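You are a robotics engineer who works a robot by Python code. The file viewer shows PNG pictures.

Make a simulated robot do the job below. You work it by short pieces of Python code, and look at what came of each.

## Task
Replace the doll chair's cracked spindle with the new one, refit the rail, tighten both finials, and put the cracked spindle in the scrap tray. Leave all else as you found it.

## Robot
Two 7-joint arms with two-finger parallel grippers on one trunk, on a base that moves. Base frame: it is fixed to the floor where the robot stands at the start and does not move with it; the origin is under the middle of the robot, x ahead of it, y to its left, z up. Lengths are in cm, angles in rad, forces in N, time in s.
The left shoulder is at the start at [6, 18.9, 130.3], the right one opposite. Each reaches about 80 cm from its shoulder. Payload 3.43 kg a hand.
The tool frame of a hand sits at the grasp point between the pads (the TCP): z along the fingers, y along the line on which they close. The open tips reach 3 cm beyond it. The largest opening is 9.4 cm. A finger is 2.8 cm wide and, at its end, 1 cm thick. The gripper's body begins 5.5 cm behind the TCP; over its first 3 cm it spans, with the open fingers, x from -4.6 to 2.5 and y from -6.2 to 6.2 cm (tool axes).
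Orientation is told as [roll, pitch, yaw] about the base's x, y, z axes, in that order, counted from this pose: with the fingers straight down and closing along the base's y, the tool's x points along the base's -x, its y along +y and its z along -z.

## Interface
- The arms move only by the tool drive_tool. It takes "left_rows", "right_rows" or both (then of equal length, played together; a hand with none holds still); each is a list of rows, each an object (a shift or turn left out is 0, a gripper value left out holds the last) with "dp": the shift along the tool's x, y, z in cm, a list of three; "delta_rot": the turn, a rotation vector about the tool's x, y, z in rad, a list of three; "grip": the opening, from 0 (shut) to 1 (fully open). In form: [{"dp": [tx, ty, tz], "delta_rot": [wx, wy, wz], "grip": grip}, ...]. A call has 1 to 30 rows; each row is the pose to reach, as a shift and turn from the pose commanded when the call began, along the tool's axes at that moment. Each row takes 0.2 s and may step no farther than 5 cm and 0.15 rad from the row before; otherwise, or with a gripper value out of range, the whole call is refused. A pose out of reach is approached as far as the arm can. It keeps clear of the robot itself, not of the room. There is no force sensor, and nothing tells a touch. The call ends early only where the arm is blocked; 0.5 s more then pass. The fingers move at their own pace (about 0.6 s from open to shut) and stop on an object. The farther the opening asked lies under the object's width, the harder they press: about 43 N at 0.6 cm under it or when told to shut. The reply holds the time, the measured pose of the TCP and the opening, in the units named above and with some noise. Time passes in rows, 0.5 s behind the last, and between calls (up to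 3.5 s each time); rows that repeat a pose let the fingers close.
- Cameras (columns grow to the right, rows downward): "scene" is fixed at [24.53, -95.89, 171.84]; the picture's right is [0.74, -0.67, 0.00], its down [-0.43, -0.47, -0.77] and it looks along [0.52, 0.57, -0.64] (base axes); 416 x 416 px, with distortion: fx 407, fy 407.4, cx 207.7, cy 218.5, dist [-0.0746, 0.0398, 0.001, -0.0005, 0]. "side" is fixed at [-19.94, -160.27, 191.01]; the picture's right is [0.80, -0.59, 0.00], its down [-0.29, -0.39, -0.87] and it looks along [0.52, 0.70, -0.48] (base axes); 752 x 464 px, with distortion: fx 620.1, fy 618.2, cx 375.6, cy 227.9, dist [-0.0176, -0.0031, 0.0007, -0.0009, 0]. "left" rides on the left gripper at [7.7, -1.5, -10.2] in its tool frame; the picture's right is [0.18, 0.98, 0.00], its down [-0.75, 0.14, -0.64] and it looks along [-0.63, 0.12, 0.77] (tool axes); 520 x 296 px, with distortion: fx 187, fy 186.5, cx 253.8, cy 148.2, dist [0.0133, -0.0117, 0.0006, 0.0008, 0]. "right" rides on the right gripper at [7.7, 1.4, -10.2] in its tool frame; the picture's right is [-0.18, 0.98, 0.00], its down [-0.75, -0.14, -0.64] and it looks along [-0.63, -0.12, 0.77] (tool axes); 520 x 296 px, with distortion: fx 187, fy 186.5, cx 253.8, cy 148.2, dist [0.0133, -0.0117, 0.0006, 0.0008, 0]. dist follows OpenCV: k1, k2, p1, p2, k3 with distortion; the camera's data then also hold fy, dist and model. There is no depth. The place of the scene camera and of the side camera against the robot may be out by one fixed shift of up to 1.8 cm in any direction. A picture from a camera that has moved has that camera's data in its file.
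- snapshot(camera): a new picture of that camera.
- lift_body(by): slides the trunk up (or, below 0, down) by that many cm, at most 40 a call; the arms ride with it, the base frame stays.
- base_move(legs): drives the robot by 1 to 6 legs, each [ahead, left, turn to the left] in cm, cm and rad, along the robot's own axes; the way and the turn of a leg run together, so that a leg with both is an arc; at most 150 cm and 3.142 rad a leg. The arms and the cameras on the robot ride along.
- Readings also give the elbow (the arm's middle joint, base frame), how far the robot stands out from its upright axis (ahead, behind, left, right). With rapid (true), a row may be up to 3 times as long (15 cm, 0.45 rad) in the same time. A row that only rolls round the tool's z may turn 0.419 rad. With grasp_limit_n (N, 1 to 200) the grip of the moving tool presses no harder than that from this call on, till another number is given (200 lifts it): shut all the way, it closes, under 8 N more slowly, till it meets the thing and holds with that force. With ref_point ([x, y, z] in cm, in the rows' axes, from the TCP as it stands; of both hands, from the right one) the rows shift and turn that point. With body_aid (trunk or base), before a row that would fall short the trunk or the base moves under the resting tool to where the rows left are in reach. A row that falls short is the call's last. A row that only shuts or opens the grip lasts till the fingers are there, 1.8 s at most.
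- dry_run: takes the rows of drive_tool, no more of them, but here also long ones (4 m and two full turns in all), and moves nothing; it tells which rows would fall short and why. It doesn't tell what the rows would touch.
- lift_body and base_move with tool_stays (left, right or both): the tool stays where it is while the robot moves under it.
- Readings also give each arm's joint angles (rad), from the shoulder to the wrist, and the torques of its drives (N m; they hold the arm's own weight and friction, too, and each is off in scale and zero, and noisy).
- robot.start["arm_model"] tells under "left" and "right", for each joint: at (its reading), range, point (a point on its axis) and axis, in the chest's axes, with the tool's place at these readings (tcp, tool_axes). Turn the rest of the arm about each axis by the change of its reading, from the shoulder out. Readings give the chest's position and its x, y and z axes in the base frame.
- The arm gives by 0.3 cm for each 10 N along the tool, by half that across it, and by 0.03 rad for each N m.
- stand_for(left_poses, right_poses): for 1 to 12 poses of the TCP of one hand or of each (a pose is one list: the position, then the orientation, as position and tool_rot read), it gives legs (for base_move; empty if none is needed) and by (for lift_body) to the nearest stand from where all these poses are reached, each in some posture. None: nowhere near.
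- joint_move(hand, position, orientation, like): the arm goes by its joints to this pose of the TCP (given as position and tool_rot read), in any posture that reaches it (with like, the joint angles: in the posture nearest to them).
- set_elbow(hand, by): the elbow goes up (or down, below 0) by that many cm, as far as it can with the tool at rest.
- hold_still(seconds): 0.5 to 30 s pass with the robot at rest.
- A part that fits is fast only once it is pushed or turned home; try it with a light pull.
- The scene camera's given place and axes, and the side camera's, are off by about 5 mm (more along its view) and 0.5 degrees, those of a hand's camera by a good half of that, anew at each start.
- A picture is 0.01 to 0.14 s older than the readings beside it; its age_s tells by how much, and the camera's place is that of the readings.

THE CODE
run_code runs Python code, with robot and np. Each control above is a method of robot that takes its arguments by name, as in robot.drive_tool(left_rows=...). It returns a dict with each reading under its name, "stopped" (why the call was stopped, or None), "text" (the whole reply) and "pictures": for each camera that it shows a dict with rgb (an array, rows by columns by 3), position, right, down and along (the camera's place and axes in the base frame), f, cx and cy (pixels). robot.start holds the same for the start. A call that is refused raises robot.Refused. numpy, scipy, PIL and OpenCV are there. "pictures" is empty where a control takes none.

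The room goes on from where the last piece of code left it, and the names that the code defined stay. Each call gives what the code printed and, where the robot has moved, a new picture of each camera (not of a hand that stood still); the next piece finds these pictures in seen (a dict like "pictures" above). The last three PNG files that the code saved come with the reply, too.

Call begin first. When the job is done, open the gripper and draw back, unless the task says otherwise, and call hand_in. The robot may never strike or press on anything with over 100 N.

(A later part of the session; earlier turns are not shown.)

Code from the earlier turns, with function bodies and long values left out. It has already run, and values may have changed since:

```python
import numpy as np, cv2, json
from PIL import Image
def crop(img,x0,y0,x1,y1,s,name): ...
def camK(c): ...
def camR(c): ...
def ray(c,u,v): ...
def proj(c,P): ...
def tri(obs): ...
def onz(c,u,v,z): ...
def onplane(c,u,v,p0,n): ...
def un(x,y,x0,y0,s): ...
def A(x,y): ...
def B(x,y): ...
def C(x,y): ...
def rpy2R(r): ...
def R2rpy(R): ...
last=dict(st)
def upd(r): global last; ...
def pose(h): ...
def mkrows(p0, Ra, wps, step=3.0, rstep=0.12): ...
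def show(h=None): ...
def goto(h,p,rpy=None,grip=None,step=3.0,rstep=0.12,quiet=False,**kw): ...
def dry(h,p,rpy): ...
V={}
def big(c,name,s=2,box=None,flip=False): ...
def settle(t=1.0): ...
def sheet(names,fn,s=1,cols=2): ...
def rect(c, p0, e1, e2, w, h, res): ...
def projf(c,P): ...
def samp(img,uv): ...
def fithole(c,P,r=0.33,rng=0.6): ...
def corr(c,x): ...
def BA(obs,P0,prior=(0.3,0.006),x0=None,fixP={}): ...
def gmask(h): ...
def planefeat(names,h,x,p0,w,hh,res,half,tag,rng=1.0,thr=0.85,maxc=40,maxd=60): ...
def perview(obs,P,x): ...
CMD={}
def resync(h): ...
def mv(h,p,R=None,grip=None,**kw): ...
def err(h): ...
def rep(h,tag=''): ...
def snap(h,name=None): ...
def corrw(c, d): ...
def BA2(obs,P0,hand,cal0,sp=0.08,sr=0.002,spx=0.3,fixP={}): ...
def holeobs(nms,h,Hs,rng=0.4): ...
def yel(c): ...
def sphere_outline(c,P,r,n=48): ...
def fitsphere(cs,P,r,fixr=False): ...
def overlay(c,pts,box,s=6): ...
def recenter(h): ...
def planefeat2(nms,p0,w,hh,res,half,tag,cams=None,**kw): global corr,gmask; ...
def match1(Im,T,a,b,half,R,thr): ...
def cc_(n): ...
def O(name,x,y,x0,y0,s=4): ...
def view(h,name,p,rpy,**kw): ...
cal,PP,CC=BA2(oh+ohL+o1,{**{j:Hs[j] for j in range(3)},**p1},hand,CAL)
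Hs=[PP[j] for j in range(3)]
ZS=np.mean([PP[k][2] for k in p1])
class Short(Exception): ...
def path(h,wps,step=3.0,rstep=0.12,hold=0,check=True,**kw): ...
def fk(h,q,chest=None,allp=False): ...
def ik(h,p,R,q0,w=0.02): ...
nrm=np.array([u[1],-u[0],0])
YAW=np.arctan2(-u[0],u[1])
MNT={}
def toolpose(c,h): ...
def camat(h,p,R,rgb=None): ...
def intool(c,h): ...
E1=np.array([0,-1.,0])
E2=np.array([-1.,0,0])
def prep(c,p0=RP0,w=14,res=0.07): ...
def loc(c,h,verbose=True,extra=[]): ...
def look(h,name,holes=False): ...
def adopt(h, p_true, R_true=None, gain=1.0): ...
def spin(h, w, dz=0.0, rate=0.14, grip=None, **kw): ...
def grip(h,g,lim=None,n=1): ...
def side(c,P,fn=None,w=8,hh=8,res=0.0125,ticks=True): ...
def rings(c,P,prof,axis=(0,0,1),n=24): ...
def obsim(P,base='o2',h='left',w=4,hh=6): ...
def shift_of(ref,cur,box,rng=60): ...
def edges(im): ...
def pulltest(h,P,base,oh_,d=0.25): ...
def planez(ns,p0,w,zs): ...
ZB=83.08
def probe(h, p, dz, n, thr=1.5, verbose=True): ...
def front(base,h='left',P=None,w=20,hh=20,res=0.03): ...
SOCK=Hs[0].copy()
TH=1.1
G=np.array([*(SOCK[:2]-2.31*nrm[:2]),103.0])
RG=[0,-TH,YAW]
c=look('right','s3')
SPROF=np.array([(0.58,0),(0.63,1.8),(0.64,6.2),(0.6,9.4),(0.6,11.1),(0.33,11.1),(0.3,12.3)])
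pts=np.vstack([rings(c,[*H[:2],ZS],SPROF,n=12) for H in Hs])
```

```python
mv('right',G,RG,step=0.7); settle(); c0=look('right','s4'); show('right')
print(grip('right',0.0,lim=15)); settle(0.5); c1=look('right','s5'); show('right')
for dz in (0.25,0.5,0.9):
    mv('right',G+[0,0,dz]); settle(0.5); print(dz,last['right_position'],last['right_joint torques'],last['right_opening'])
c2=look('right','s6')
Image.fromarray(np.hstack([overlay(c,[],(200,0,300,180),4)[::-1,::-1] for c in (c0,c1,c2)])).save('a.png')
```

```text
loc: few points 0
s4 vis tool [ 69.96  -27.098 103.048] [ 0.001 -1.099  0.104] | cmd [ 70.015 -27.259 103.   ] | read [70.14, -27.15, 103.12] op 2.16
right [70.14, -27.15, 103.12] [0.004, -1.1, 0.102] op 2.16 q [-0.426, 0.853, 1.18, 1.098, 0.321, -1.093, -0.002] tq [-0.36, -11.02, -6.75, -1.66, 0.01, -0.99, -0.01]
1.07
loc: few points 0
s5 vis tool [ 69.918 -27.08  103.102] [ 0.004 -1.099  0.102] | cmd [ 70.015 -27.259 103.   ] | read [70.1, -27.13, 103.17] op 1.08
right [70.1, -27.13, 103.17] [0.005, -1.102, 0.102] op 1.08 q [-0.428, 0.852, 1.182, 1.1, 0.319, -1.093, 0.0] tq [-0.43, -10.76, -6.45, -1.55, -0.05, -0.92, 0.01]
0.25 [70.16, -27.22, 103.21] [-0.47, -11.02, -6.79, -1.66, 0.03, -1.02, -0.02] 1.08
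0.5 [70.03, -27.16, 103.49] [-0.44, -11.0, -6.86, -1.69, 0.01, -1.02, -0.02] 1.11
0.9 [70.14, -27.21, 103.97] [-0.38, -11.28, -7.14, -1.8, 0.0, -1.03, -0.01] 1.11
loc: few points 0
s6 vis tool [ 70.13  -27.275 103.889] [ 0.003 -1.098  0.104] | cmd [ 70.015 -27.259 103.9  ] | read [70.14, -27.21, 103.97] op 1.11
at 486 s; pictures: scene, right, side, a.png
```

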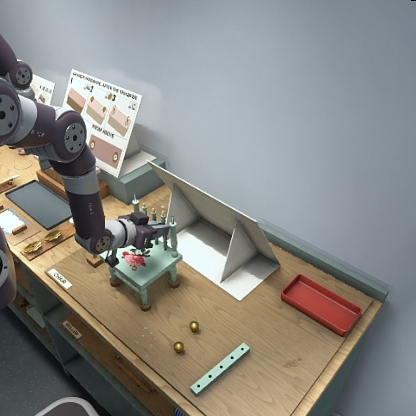

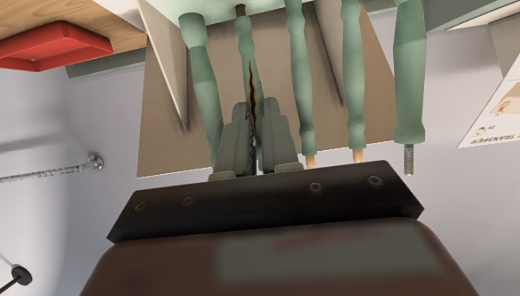

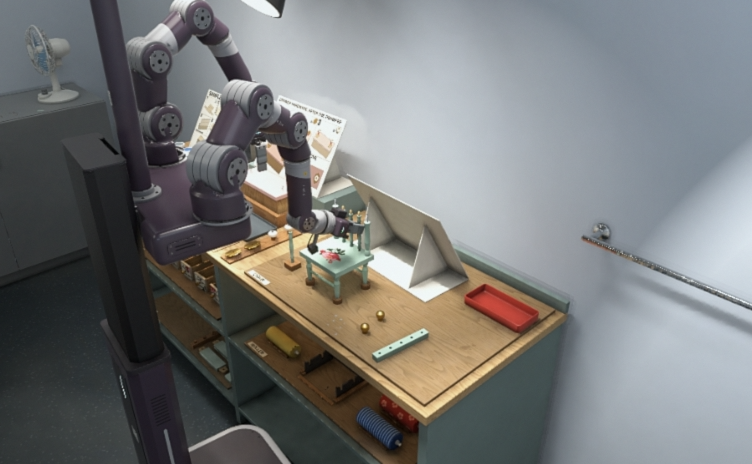

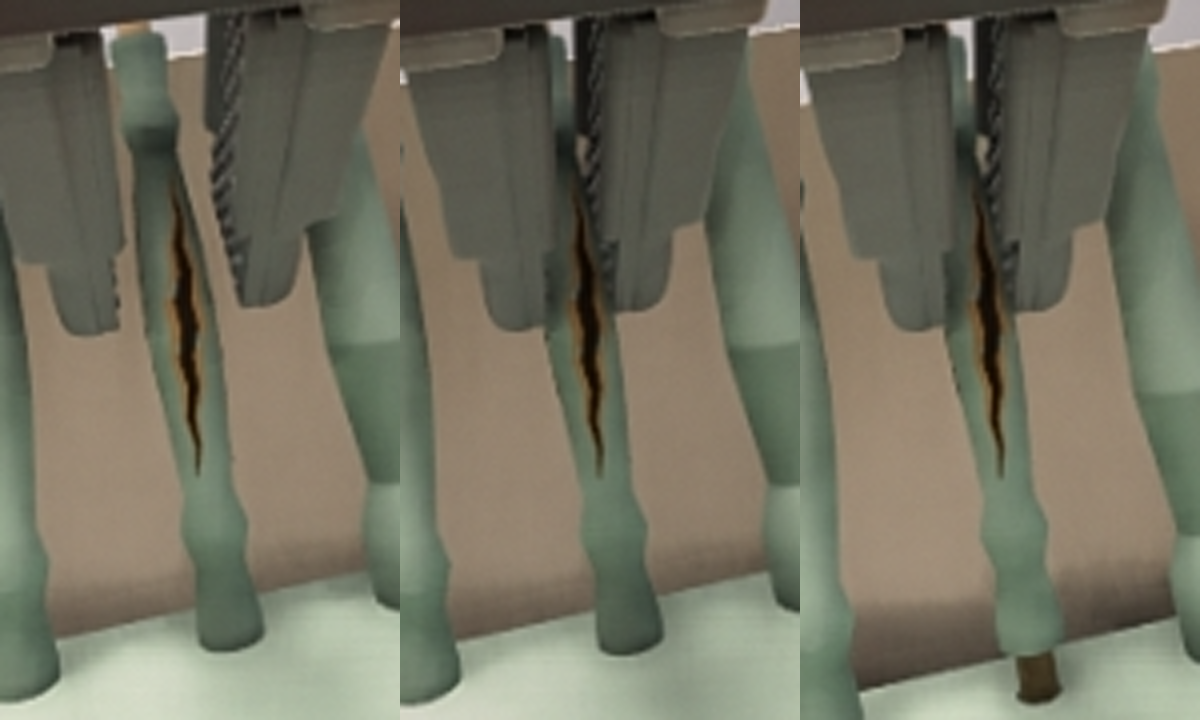

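```python
mv('right',G+[0,0,1.6],step=0.3); settle(0.5); c0=look('right','s7'); print(last['right_joint torques'])
mv('right',G+[0,0,3.0],step=0.4); settle(0.5); c1=look('right','s8'); print(last['right_joint torques'])
Image.fromarray(np.hstack([overlay(c,[],(200,0,300,110),6)[::-1,::-1] for c in (c0,c1)])).save('a.png')
```

```text
loc: few points 0
s7 vis tool [ 70.101 -27.126 104.575] [ 0.004 -1.099  0.103] | cmd [ 70.015 -27.259 104.6  ] | read [70.13, -27.19, 104.62] op 1.11
[-0.41, -10.95, -7.01, -1.79, -0.02, -1.01, -0.02]
loc: few points 0
s8 vis tool [ 70.026 -27.103 106.09 ] [ 0.005 -1.1    0.103] | cmd [ 70.015 -27.259 106.   ] | read [70.03, -27.17, 106.0] op 1.11
[-0.43, -10.82, -7.2, -1.68, 0.0, -1.02, -0.02]
at 489 s; pictures: scene, right, side, a.png
```

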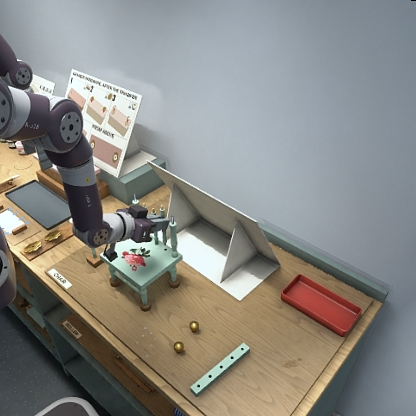

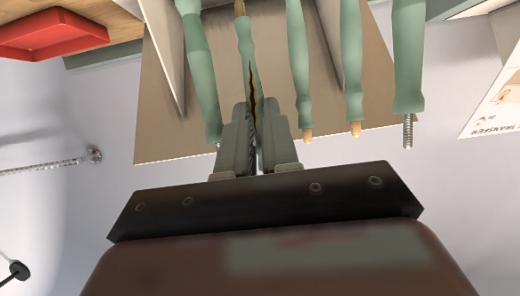

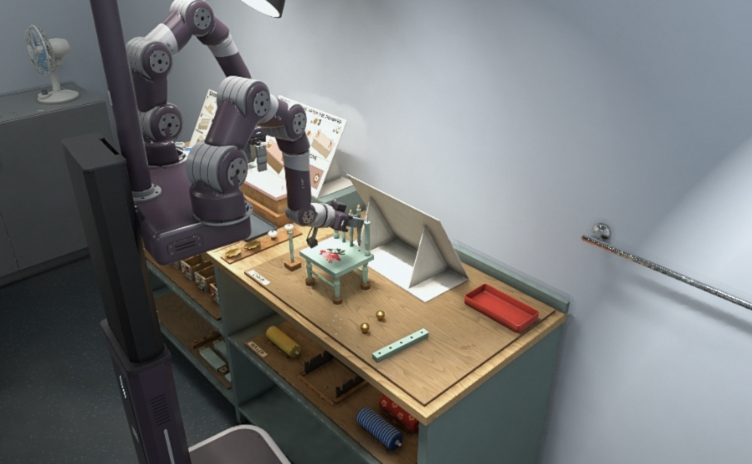

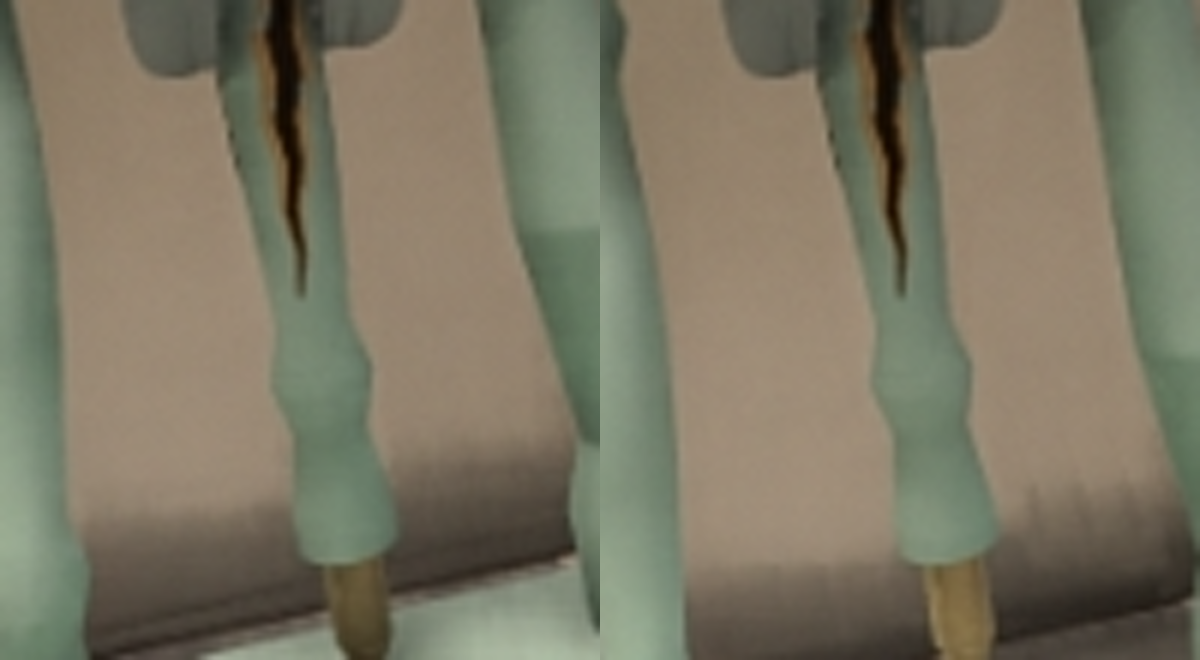

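```python
mv('right',G+[0,0,3.5]-5*nrm,step=1.0); mv('right',[62,-32.5,110],[0,-TH,0.225],step=1.5)
mv('right',[59,-33.2,116],[0,0,0.225]); show('right')
mv('right',[57,-53.3,108],[0,0,0]); mv('right',[58,-53.3,97],[0,0.2,0]); mv('right',[58,-53.3,89.5],[0,1.571-TH,0],step=1.5); settle(); show('right'); c=look('right','b8')
big(c,'a.png',3,(100,0,460,200))
```

```text
right [58.88, -33.36, 115.9] [0.0, -0.007, 0.226] op 1.11 q [-0.229, 0.321, 0.653, 1.778, -0.003, 0.38, 0.003] tq [-0.48, -8.96, -8.32, -2.83, -0.03, -0.08, 0.01]
right [58.12, -53.2, 89.43] [-0.004, 0.468, 0.0] op 1.11 q [0.288, 1.511, 0.4, 0.841, -0.178, 0.845, -0.143] tq [-0.41, -13.43, -7.63, -2.06, -0.05, 0.55, -0.02]
loc: few points 0
b8 vis tool [ 58.224 -53.379  89.409] [-0.004  0.467  0.   ] | cmd [ 58.  -53.3  89.5] | read [58.12, -53.2, 89.43] op 1.11
at 502 s; pictures: scene, right, side, a.png
```

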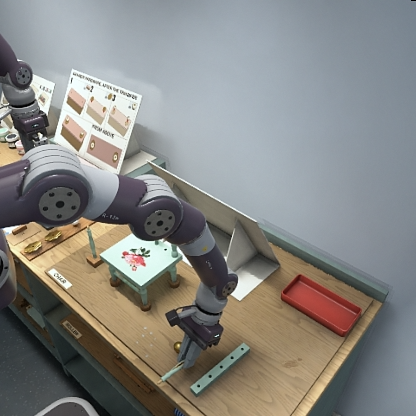

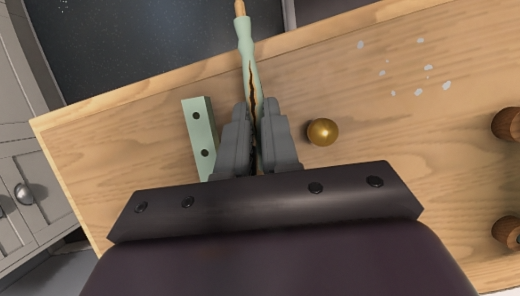

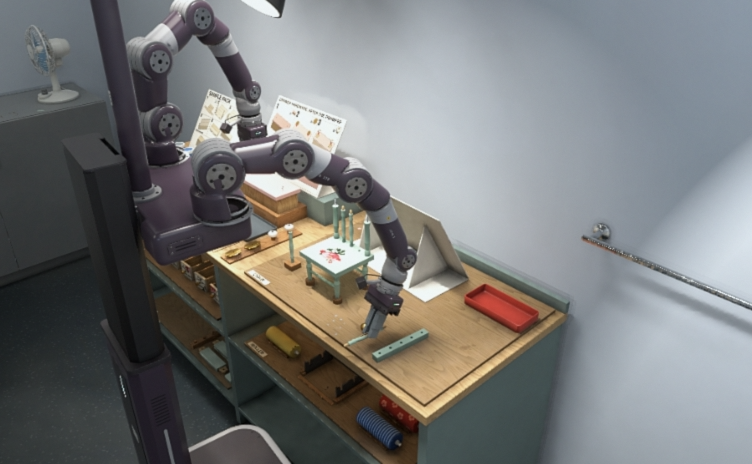

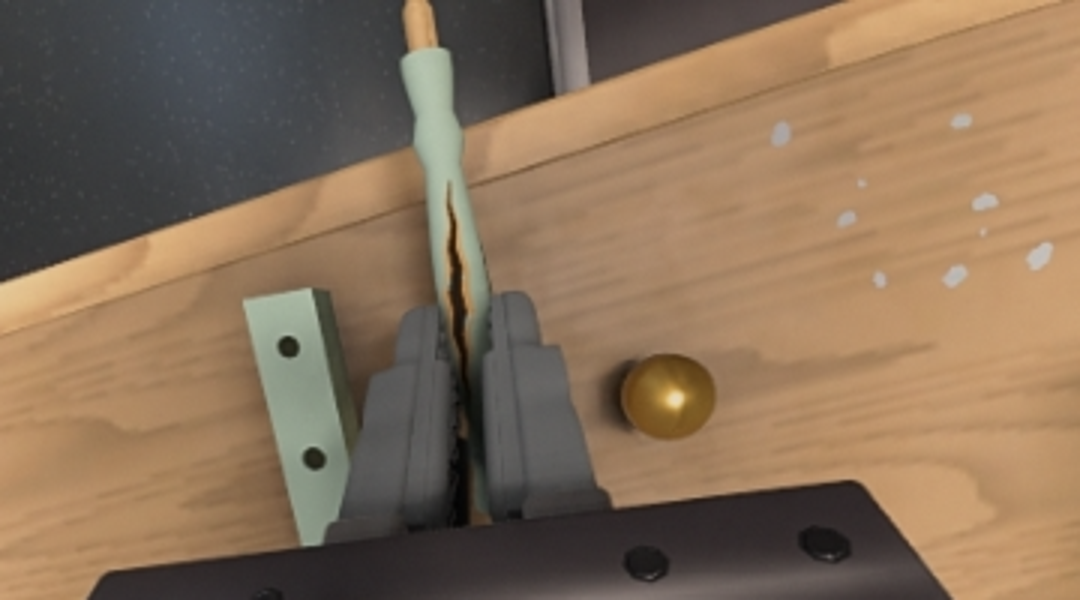

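```python
c=CC['b8']; print([onz(c,*un(x,y,100,0,3),ZB) for x,y in((470,186),(230,268),(800,72))])
for x_,pt in ((60,0.47),(60.5,0.45),(61,0.43)): print(x_,pt,dry('right',[x_,-53.3,86.5],[0,pt,0]))
mv('right',[60,-53.3,88],[0,0.455,0],step=1.0)
print(probe('right',[60,-53.3,86.95],-0.15,6,thr=1.5))
```

```text
[array([ 52.171, -52.992,  83.08 ]), array([ 53.193, -61.305,  83.08 ]), array([ 50.945, -43.264,  83.08 ])]
60 0.47 every row is in reach
60.5 0.45 every row is in reach
61 0.43 every row is in reach
z 86.95 read 86.90 [-13.88  -7.65  -2.41] sum -23.94 1.11
z 86.80 read 86.72 [-13.65  -7.79  -2.49] sum -23.93 1.11
z 86.65 read 86.59 [-13.79  -7.74  -2.53] sum -24.06 1.11
z 86.50 read 86.57 [-13.57  -7.76  -2.56] sum -23.89 1.11
z 86.35 read 86.57 [-12.74  -7.85  -3.29] sum -23.88 1.11
z 86.20 read 86.57 [-11.88  -7.34  -3.04] sum -22.26 1.11
True
at 509 s; pictures: scene, right, side
```

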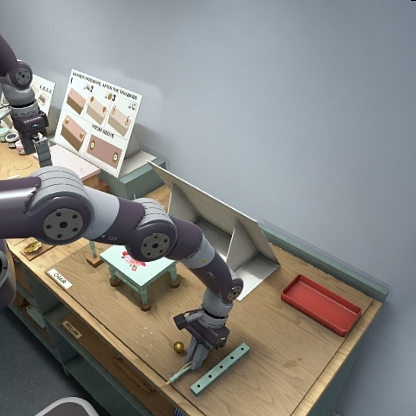

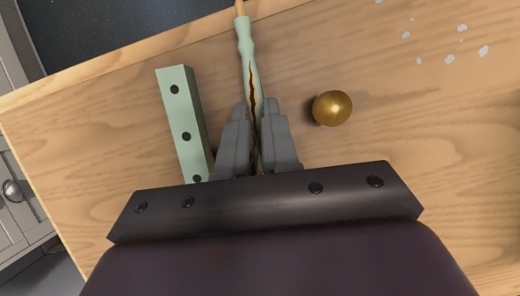

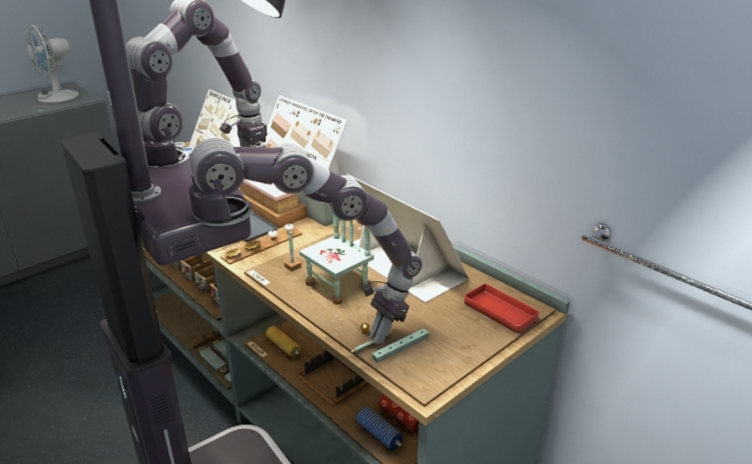

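```python
mv('right',[60,-53.3,86.55]); print(grip('right',0.17)); settle(1.5); print(grip('right',0.26)); settle(2.0); c0=look('right','b9')
mv('right',[59,-53.3,91],step=1.0); settle(2.0); c1=look('right','b10')
mv('right',[60,-53.3,97],[0,0,0],0.6); settle(2.0); c2=look('right','b11')
sheet(['b9','b10','b11'],'a.png')
```

```text
1.59
2.39
loc: few points 0
b9 vis tool [ 60.244 -53.42   86.467] [0.001 0.453 0.002] | cmd [ 60.   -53.3   86.55] | read [60.31, -53.31, 86.53] op 2.39
loc: few points 0
b10 vis tool [ 59.06  -53.371  90.937] [0.001 0.453 0.002] | cmd [ 59.  -53.3  91. ] | read [59.26, -53.35, 90.73] op 2.39
loc: few points 0
b11 vis tool [ 60.263 -53.231  96.978] [-0.    -0.     0.006] | cmd [ 60.  -53.3  97. ] | read [60.19, -53.13, 96.87] op 5.6
at 521 s; pictures: scene, right, side, a.png
```

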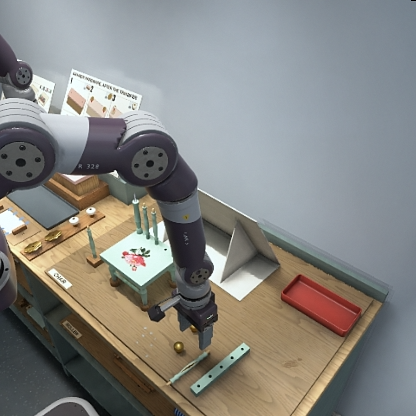

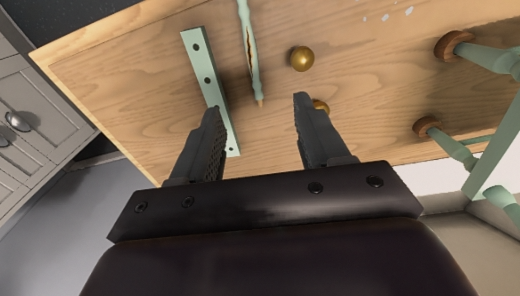

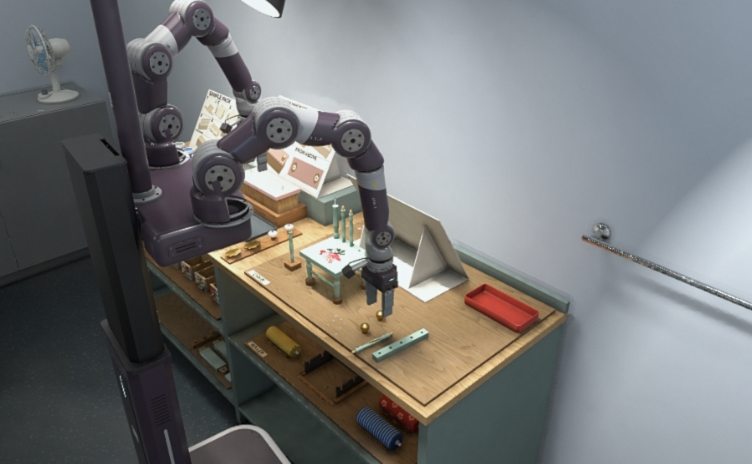

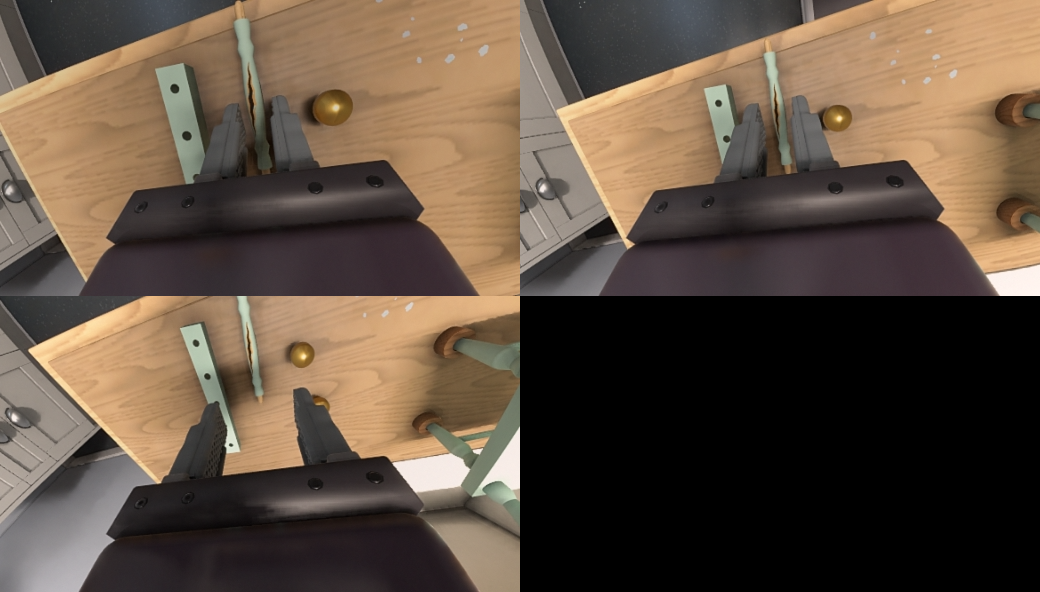

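```python
mv('left',[54,22,122],[0,0,0.3])
mv('right',[62,-50,116]); mv('right',[71,-28,114],[0,0,YAW]); settle(); c0=look('right','t0')
mv('right',[65,-27.5,114]); mv('right',[65,-27.5,105]); settle(); c1=look('right','t1')
ims=[]
for c in (c0,c1):
    Q,s,uv=fithole(c,SOCK,r=0.35,rng=0.3); print(Q,Q-SOCK,s)
    ims.append(rect(c,SOCK,E1,E2,5,5,0.01))
Image.fromarray(np.hstack(ims)).save('a.png')
```

```text
loc n 10 shift [ 0.122 -0.093 -0.02 ] rot [-0.001 -0.001 -0.   ] med px 0.06280593061549666
t0 vis tool [ 71.044 -27.995 114.134] [-0.004 -0.003  0.108] | cmd [ 71. -28. 114.] | read [71.07, -28.05, 114.27] op 5.6
loc n 26 shift [ 0.086 -0.063 -0.123] rot [-0.    -0.    -0.003] med px 0.06391605002650635
t1 vis tool [ 65.054 -27.621 104.982] [ 0.001 -0.     0.106] | cmd [ 65.  -27.5 105. ] | read [65.02, -27.64, 105.06] op 5.6
[ 72.293 -26.999  95.068] [-0.02  0.02  0.  ] 0.6687403939073395
[ 72.233 -27.019  95.068] [-0.08  0.    0.  ] 0.6688891526981534
at 532 s; pictures: scene, right, left, side, a.png
```

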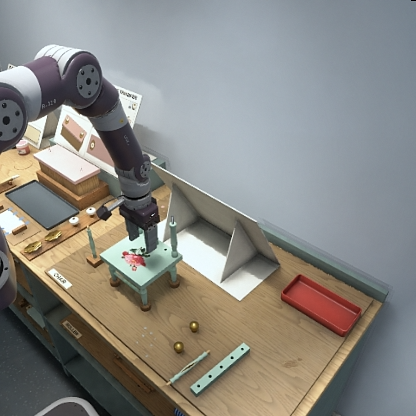

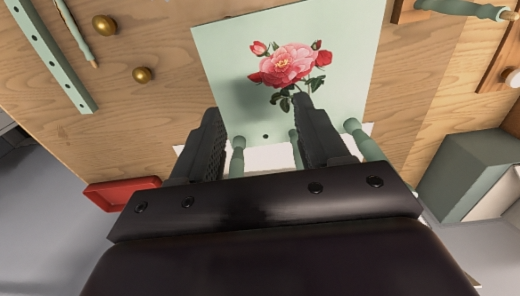

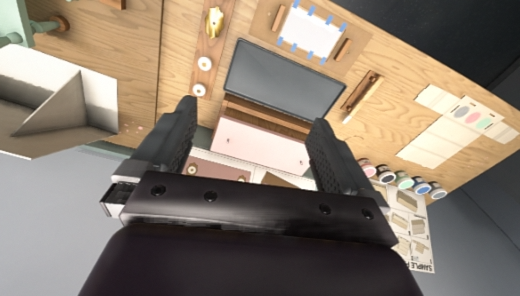

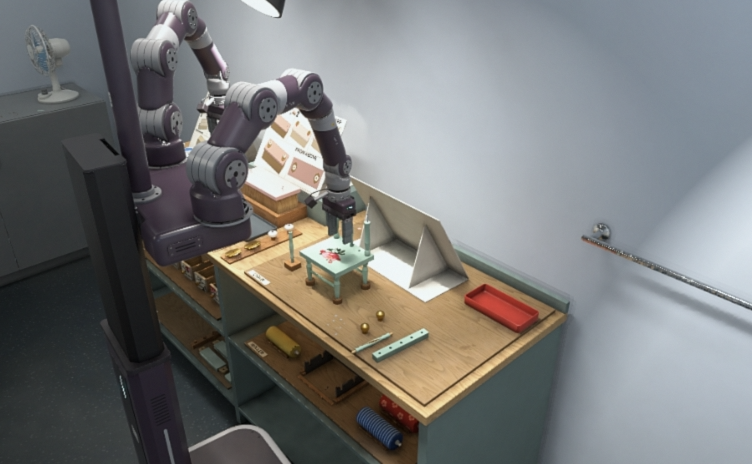

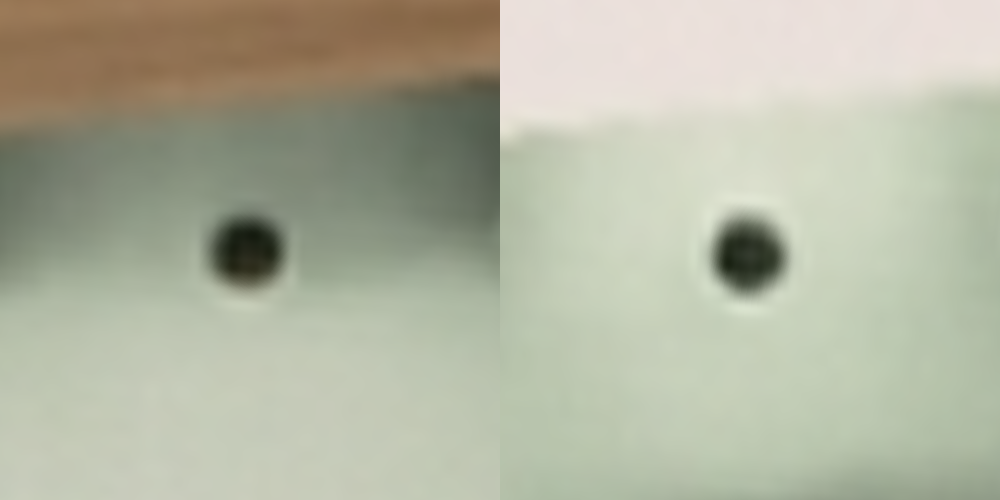

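```python
SOCK=np.array([72.285,-27.01,ZS])
mv('right',[63,-27,114]); mv('right',[60.2,-6.6,112]); 
NEW=np.array([60.16,-6.57,85.0])
mv('right',NEW+[0,0,17.5],[0,0,YAW+1.5]); settle(); c1=look('right','u1')
mv('right',NEW+[0,0,17.5],[0,0,YAW]); settle(); c0=look('right','u0'); show('right')
SPROF=np.array([(0.58,0),(0.6,11.1),(0.34,11.1),(0.2,12.5)])
Image.fromarray(np.hstack([overlay(c,rings(c,NEW,SPROF,n=12),(220,30,290,130),8) for c in (c0,c1)])).save('a.png')
```

```text
loc: few points 0
u1 vis tool [ 59.995  -6.714 102.472] [0.    0.001 1.602] | cmd [ 60.16  -6.57 102.5 ] | read [60.1, -6.56, 102.42] op 5.6
loc n 30 shift [ 0.215 -0.019  0.053] rot [-0.    -0.001  0.   ] med px 0.029991948899912302
u0 vis tool [ 60.299  -6.608 102.474] [-0.002 -0.006  0.105] | cmd [ 60.16  -6.57 102.5 ] | read [60.08, -6.53, 102.39] op 5.6
right [60.08, -6.53, 102.39] [-0.002, -0.005, 0.104] op 5.6 q [-0.789, 1.103, 0.398, 1.052, -0.01, 0.583, 0.691] tq [-0.33, -14.74, -9.7, -3.46, 0.02, 0.01, -0.03]
at 544 s; pictures: scene, right, side, a.png
```

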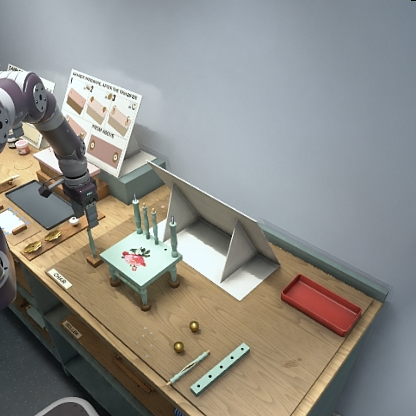

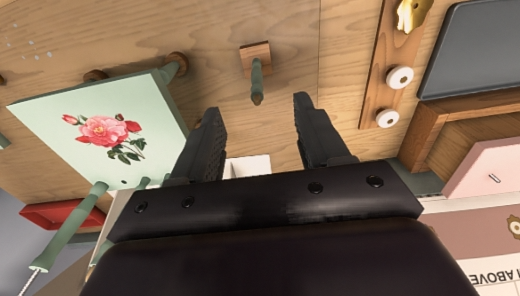

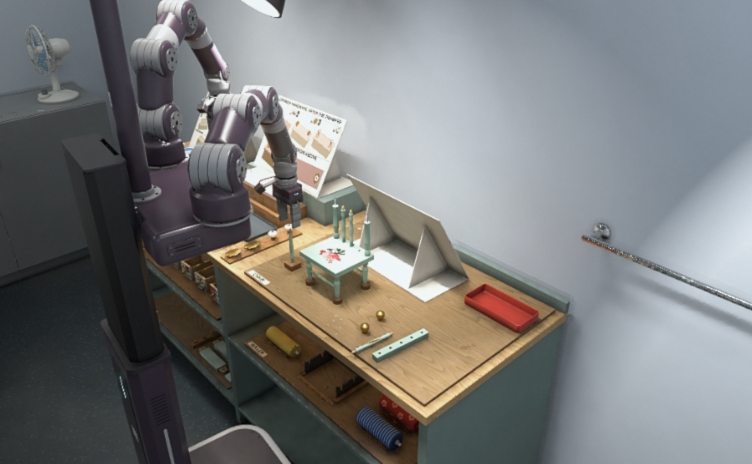

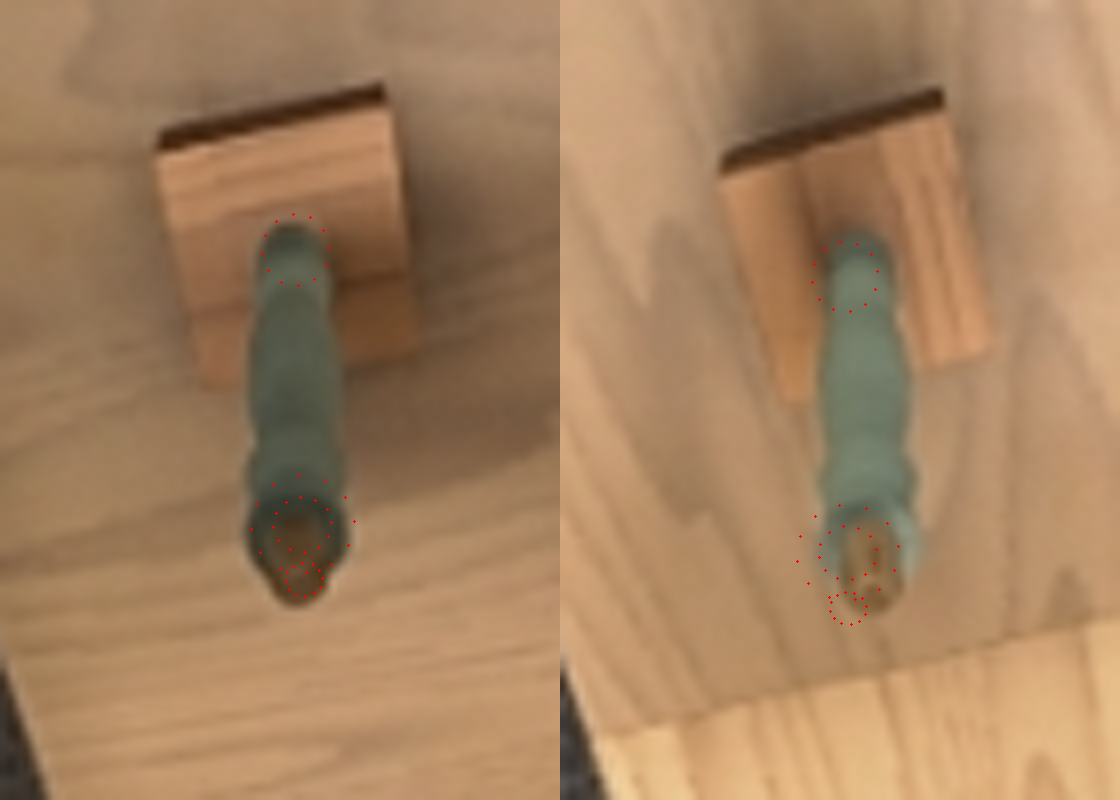

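```python
m=MNT['right']
for nm,(xt,yt),(xb,yb) in (('u0',(299,588),(292,257)),('u1',(312,595),(301,263))):
    t=onz(m,*un(xt,yt,220,30,8),4.92); b=onz(m,*un(xb,yb,220,30,8),17.47); R=toolpose(CC[nm],'right')[1]
    print(nm,'tip in tool',t,'base in tool',b,'world offs',R@t,R@b)
```

```text
u0 tip in tool [ 0.1   -0.001  4.92 ] base in tool [ 0.147  0.011 17.47 ] world offs [-0.068 -0.019 -4.92 ] [ -0.034  -0.03  -17.469]
u1 tip in tool [-0.009  0.124  4.92 ] base in tool [ 0.021  0.147 17.47 ] world offs [-0.126  0.002 -4.92 ] [ -0.151  -0.035 -17.47 ]
at 544 s; pictures: none, as the robot has not moved
```

```python
GN=CMD['right'][0]+[-0.08,-0.01,0]; GN[2]=96.55
mv('right',GN+[0,0,3],grip=0.33,step=1.5); mv('right',GN,step=1.0); settle(); c0=look('right','u2')
print(grip('right',0.2),grip('right',0.0,lim=20)); settle(0.5); c1=look('right','u3'); show('right')
for dz in (0.3,0.7,1.2):
    mv('right',GN+[0,0,dz],step=0.3); settle(0.5); print(dz,last['right_position'],last['right_joint torques'],last['right_opening'])
c2=look('right','u4')
pts=rings(m,[0,0,11.5],SPROF,axis=(0,0,-1),n=12)
Image.fromarray(np.hstack([overlay(c,pts,(225,40,295,180),6) for c in (c0,c1,c2)])).save('a.png')
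```

```text
loc n 29 shift [ 0.148 -0.009  0.045] rot [-0. -0. -0.] med px 0.04012531374864636
u2 vis tool [60.303 -6.68  96.609] [-0.003 -0.005  0.104] | cmd [60.08 -6.58 96.55] | read [60.08, -6.77, 96.63] op 3.26
2.07 1.16
loc n 28 shift [ 0.144 -0.008  0.048] rot [ 0. -0. -0.] med px 0.056569989885232985
u3 vis tool [60.277 -6.705 96.598] [-0.002 -0.005  0.105] | cmd [60.08 -6.58 96.55] | read [60.09, -6.72, 96.64] op 1.16
right [60.09, -6.72, 96.64] [-0.003, -0.004, 0.104] op 1.16 q [-0.787, 1.293, 0.37, 0.92, -0.007, 0.555, 0.688] tq [-0.27, -14.72, -9.01, -3.05, -0.02, 0.13, -0.03]
0.3 [60.09, -6.61, 96.85] [-0.41, -14.93, -9.42, -3.34, 0.0, 0.02, -0.02] 1.16
0.7 [60.05, -6.51, 97.25] [-0.39, -14.88, -9.19, -3.12, 0.06, 0.04, -0.05] 1.16
1.2 [60.12, -6.68, 97.74] [-0.4, -15.01, -9.5, -3.28, 0.02, 0.01, -0.01] 1.15
loc n 30 shift [ 0.196 -0.028  0.075] rot [-0.    -0.001 -0.   ] med px 0.046358622124500926
u4 vis tool [60.239 -6.586 97.84 ] [-0.002 -0.003  0.104] | cmd [60.08 -6.58 97.75] | read [60.12, -6.68, 97.74] op 1.15
at 553 s; pictures: scene, right, side, a.png
```

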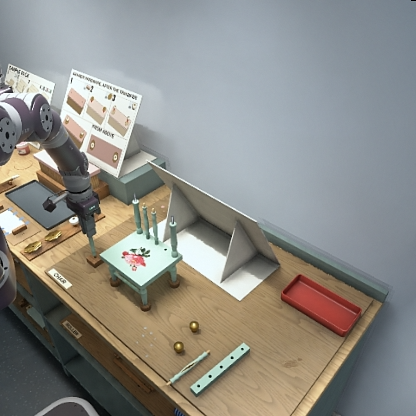

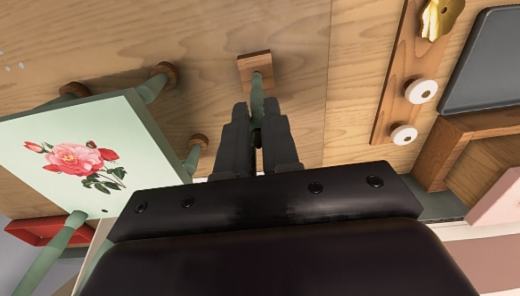

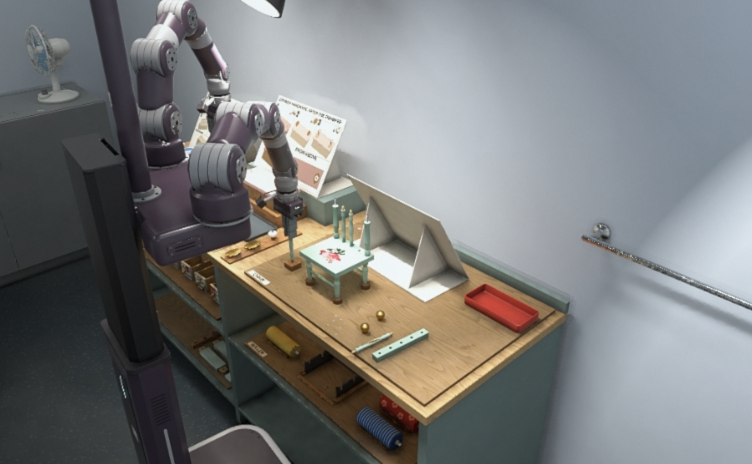

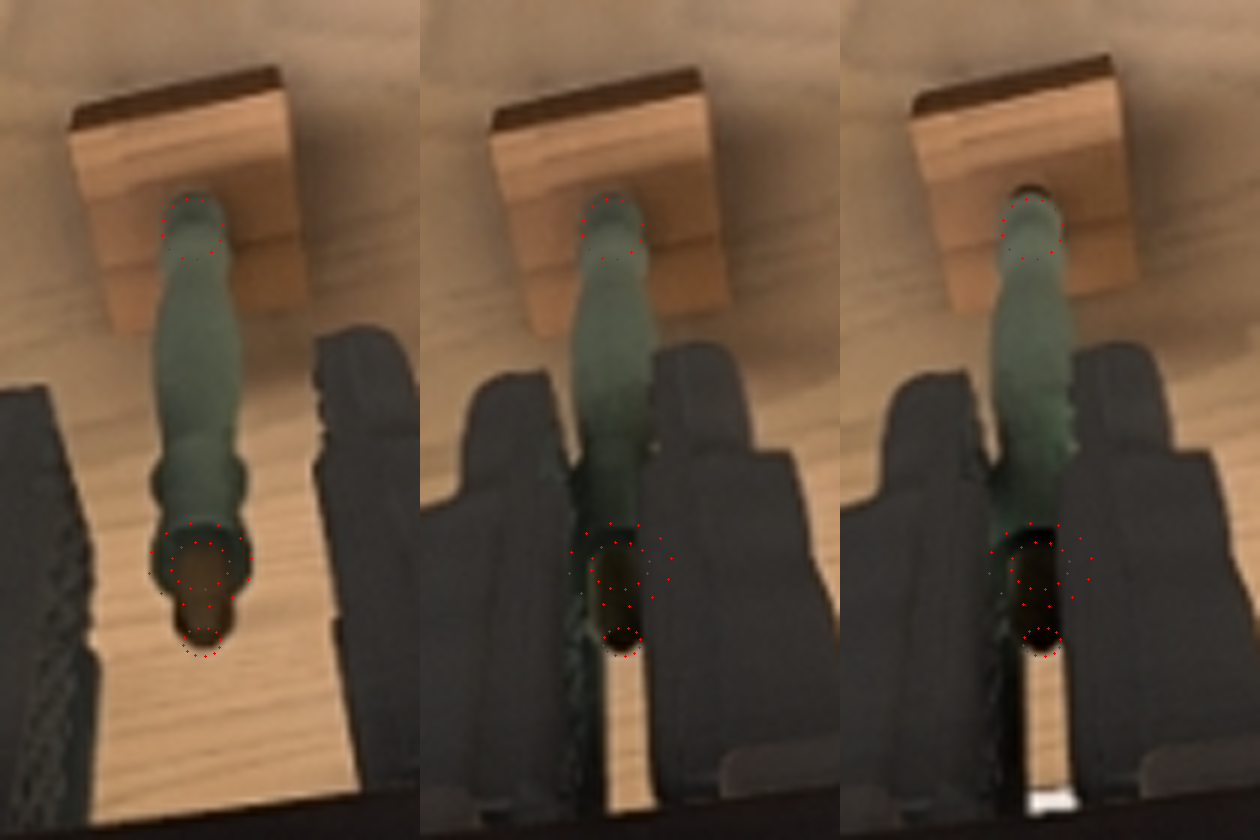

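```python
for uv in (un(370,450,225,40,6),un(330,440,225,40,6),un(235,352,225,40,6),(297,160),(303,163)):
    print(onplane(m,*uv,[1.4,0,0],[1,0,0]))
mv('right',GN+[0,0,3],step=0.4); mv('right',GN+[0,0,17]); mv('right',[66,-27.6,113.5]); 
mv('right',SOCK+[0,0,17]-2*nrm,[0,0,YAW],step=1.5); settle(); c=look('right','u5'); show('right')
mv('left',[55,0,120],[0,0,0]); mv('left',[54,-12,116],[0,0,-0.33])
print(dry('left',[62,-15.5,103],[0,-0.75,-0.35]))
```

```text
[ 1.4    2.026 -0.01 ]
[1.4   1.648 0.326]
[1.4   0.728 2.843]
[ 1.4    1.979 -4.087]
[ 1.4    2.199 -4.322]
loc n 13 shift [-0.031 -0.174 -0.074] rot [-0.001  0.    -0.   ] med px 0.06767548361581532
u5 vis tool [ 70.287 -27.218 112.026] [-0.002 -0.004  0.103] | cmd [ 70.296 -27.218 112.068] | read [70.25, -27.24, 112.03] op 1.15
right [70.25, -27.24, 112.03] [-0.002, -0.002, 0.105] op 1.15 q [-0.302, 0.78, 0.442, 1.283, -0.005, 0.632, 0.199] tq [-0.32, -13.43, -9.95, -3.77, 0.01, 0.05, -0.02]
every row is in reach
at 564 s; pictures: scene, right, left, side
```

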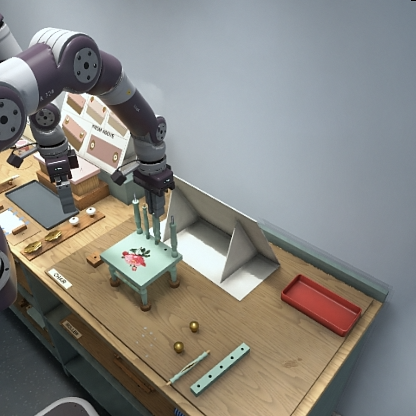

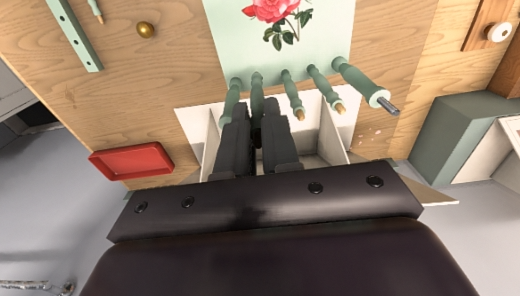

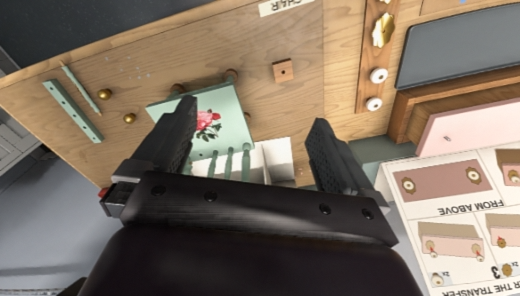

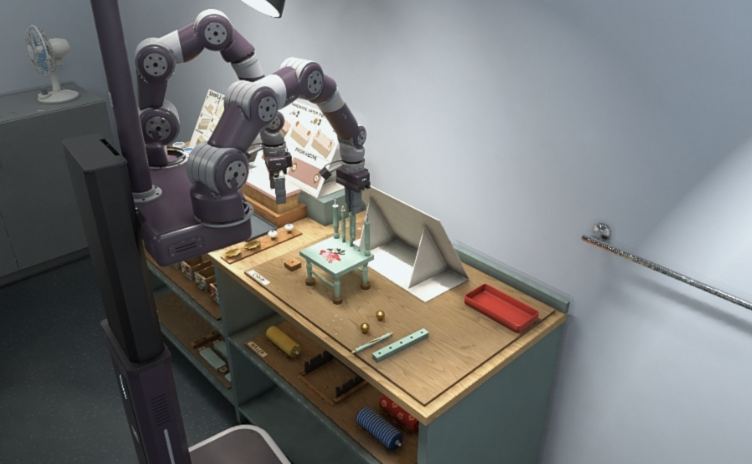

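```python
mv('left',[57,-17.5,111],[0,-0.1,-0.44]); mv('left',[60,-19.7,105],[0,-0.7,-0.46],step=2); mv('left',[61.5,-20.6,102],[0,-0.75,-0.48],step=1.5); settle(); show('left')
mv('right',SOCK+[0,0,15.5],step=1.0); mv('right',SOCK+[0,0,13.6],step=0.7); settle(); c=look('right','u6'); o=look('left','o6')
TPROF=np.array([(0.2,-1.45),(0.34,-0.8),(0.58,0)])
def socketview(c,o,fn='a.png'):
    hole=np.array([(0.36,0)])
    a=side(o,SOCK+[0,0,1],w=5,hh=6,res=0.01)
    uv=projf(c,SOCK)[0]; b=overlay(c,rings(c,SOCK,hole,n=16),(uv[0]-25,uv[1]-25,uv[0]+25,uv[1]+35),10)
    Image.fromarray(np.hstack([a,b])).save(fn)
socketview(c,o)
```

```text
left [61.59, -20.7, 102.19] [-0.001, -0.751, -0.481] op 9.38 q [-0.449, 0.609, 1.236, 1.351, -0.031, -0.806, -0.002] tq [-0.6, -11.62, -6.48, -1.15, 0.03, -0.71, 0.05]
loc n 6 shift [-0.037 -0.003 -0.028] rot [-0.  0. -0.] med px 0.08968432902314305
u6 vis tool [ 72.255 -26.978 108.652] [-0.001 -0.005  0.104] | cmd [ 72.285 -27.01  108.668] | read [72.25, -26.88, 108.81] op 1.15
loc n 27 shift [ 0.03  -0.128 -0.13 ] rot [-0.  0. -0.] med px 0.04298358208562547
o6 vis tool [ 61.524 -20.758 102.02 ] [-0.001 -0.751 -0.483] | cmd [ 61.5 -20.6 102. ] | read [61.6, -20.7, 102.18] op 9.38
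at 573 s; pictures: scene, right, left, side, a.png
```

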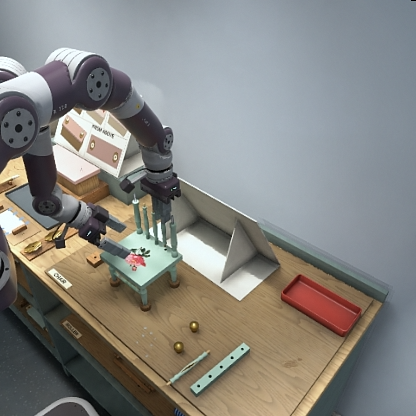

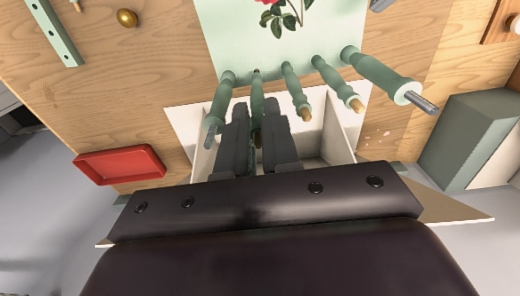

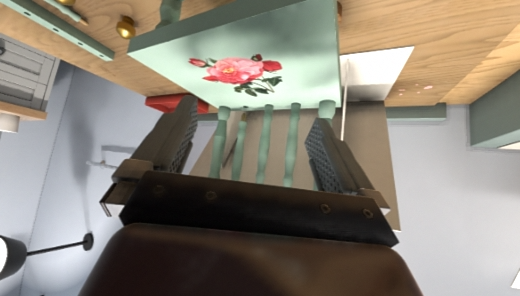

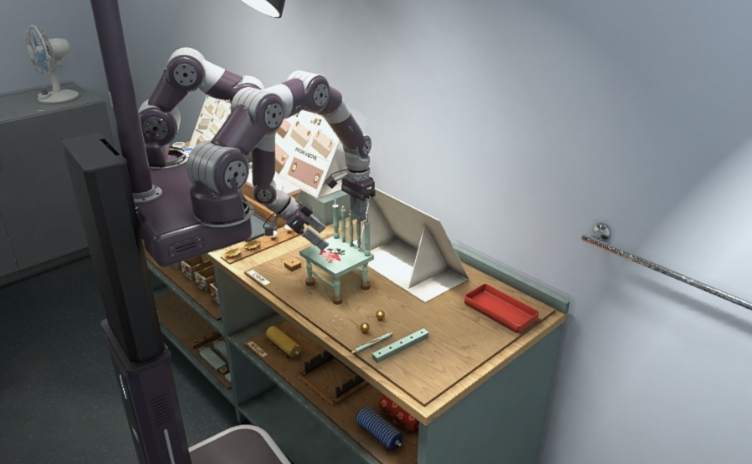

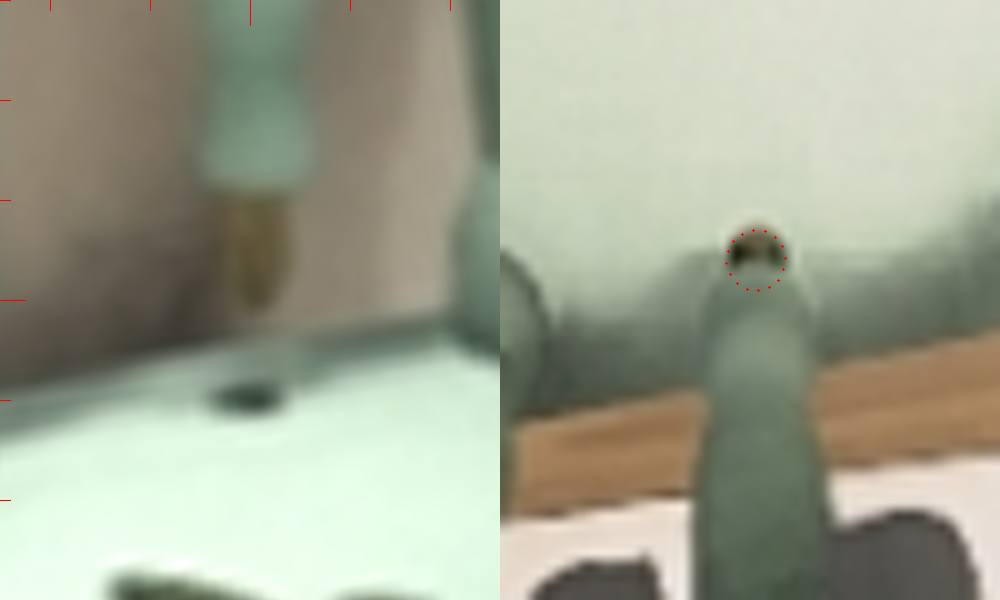

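```python
PI_=CMD['right'][0]+0.1*nrm
mv('right',[*PI_[:2],107.95],step=0.4); settle(); c=look('right','u7'); o=look('left','o7'); show('right')
socketview(c,o)
```

```text
loc n 5 shift [-0.025 -0.054 -0.032] rot [-0.  0. -0.] med px 0.0977399291195269
u7 vis tool [ 72.422 -27.056 107.957] [-0.    -0.003  0.104] | cmd [ 72.384 -27.    107.95 ] | read [72.43, -27.0, 107.99] op 1.15
loc n 28 shift [ 0.03  -0.126 -0.13 ] rot [-0.     0.    -0.001] med px 0.04268518425616464
o7 vis tool [ 61.524 -20.757 102.021] [-0.001 -0.751 -0.483] | cmd [ 61.5 -20.6 102. ] | read [61.6, -20.7, 102.19] op 9.38
right [72.43, -27.0, 107.99] [0.0, -0.002, 0.105] op 1.15 q [-0.295, 0.962, 0.38, 1.159, -0.005, 0.635, 0.194] tq [-0.41, -14.33, -10.0, -3.75, 0.03, 0.02, -0.02]
at 574 s; pictures: scene, right, side, a.png
```

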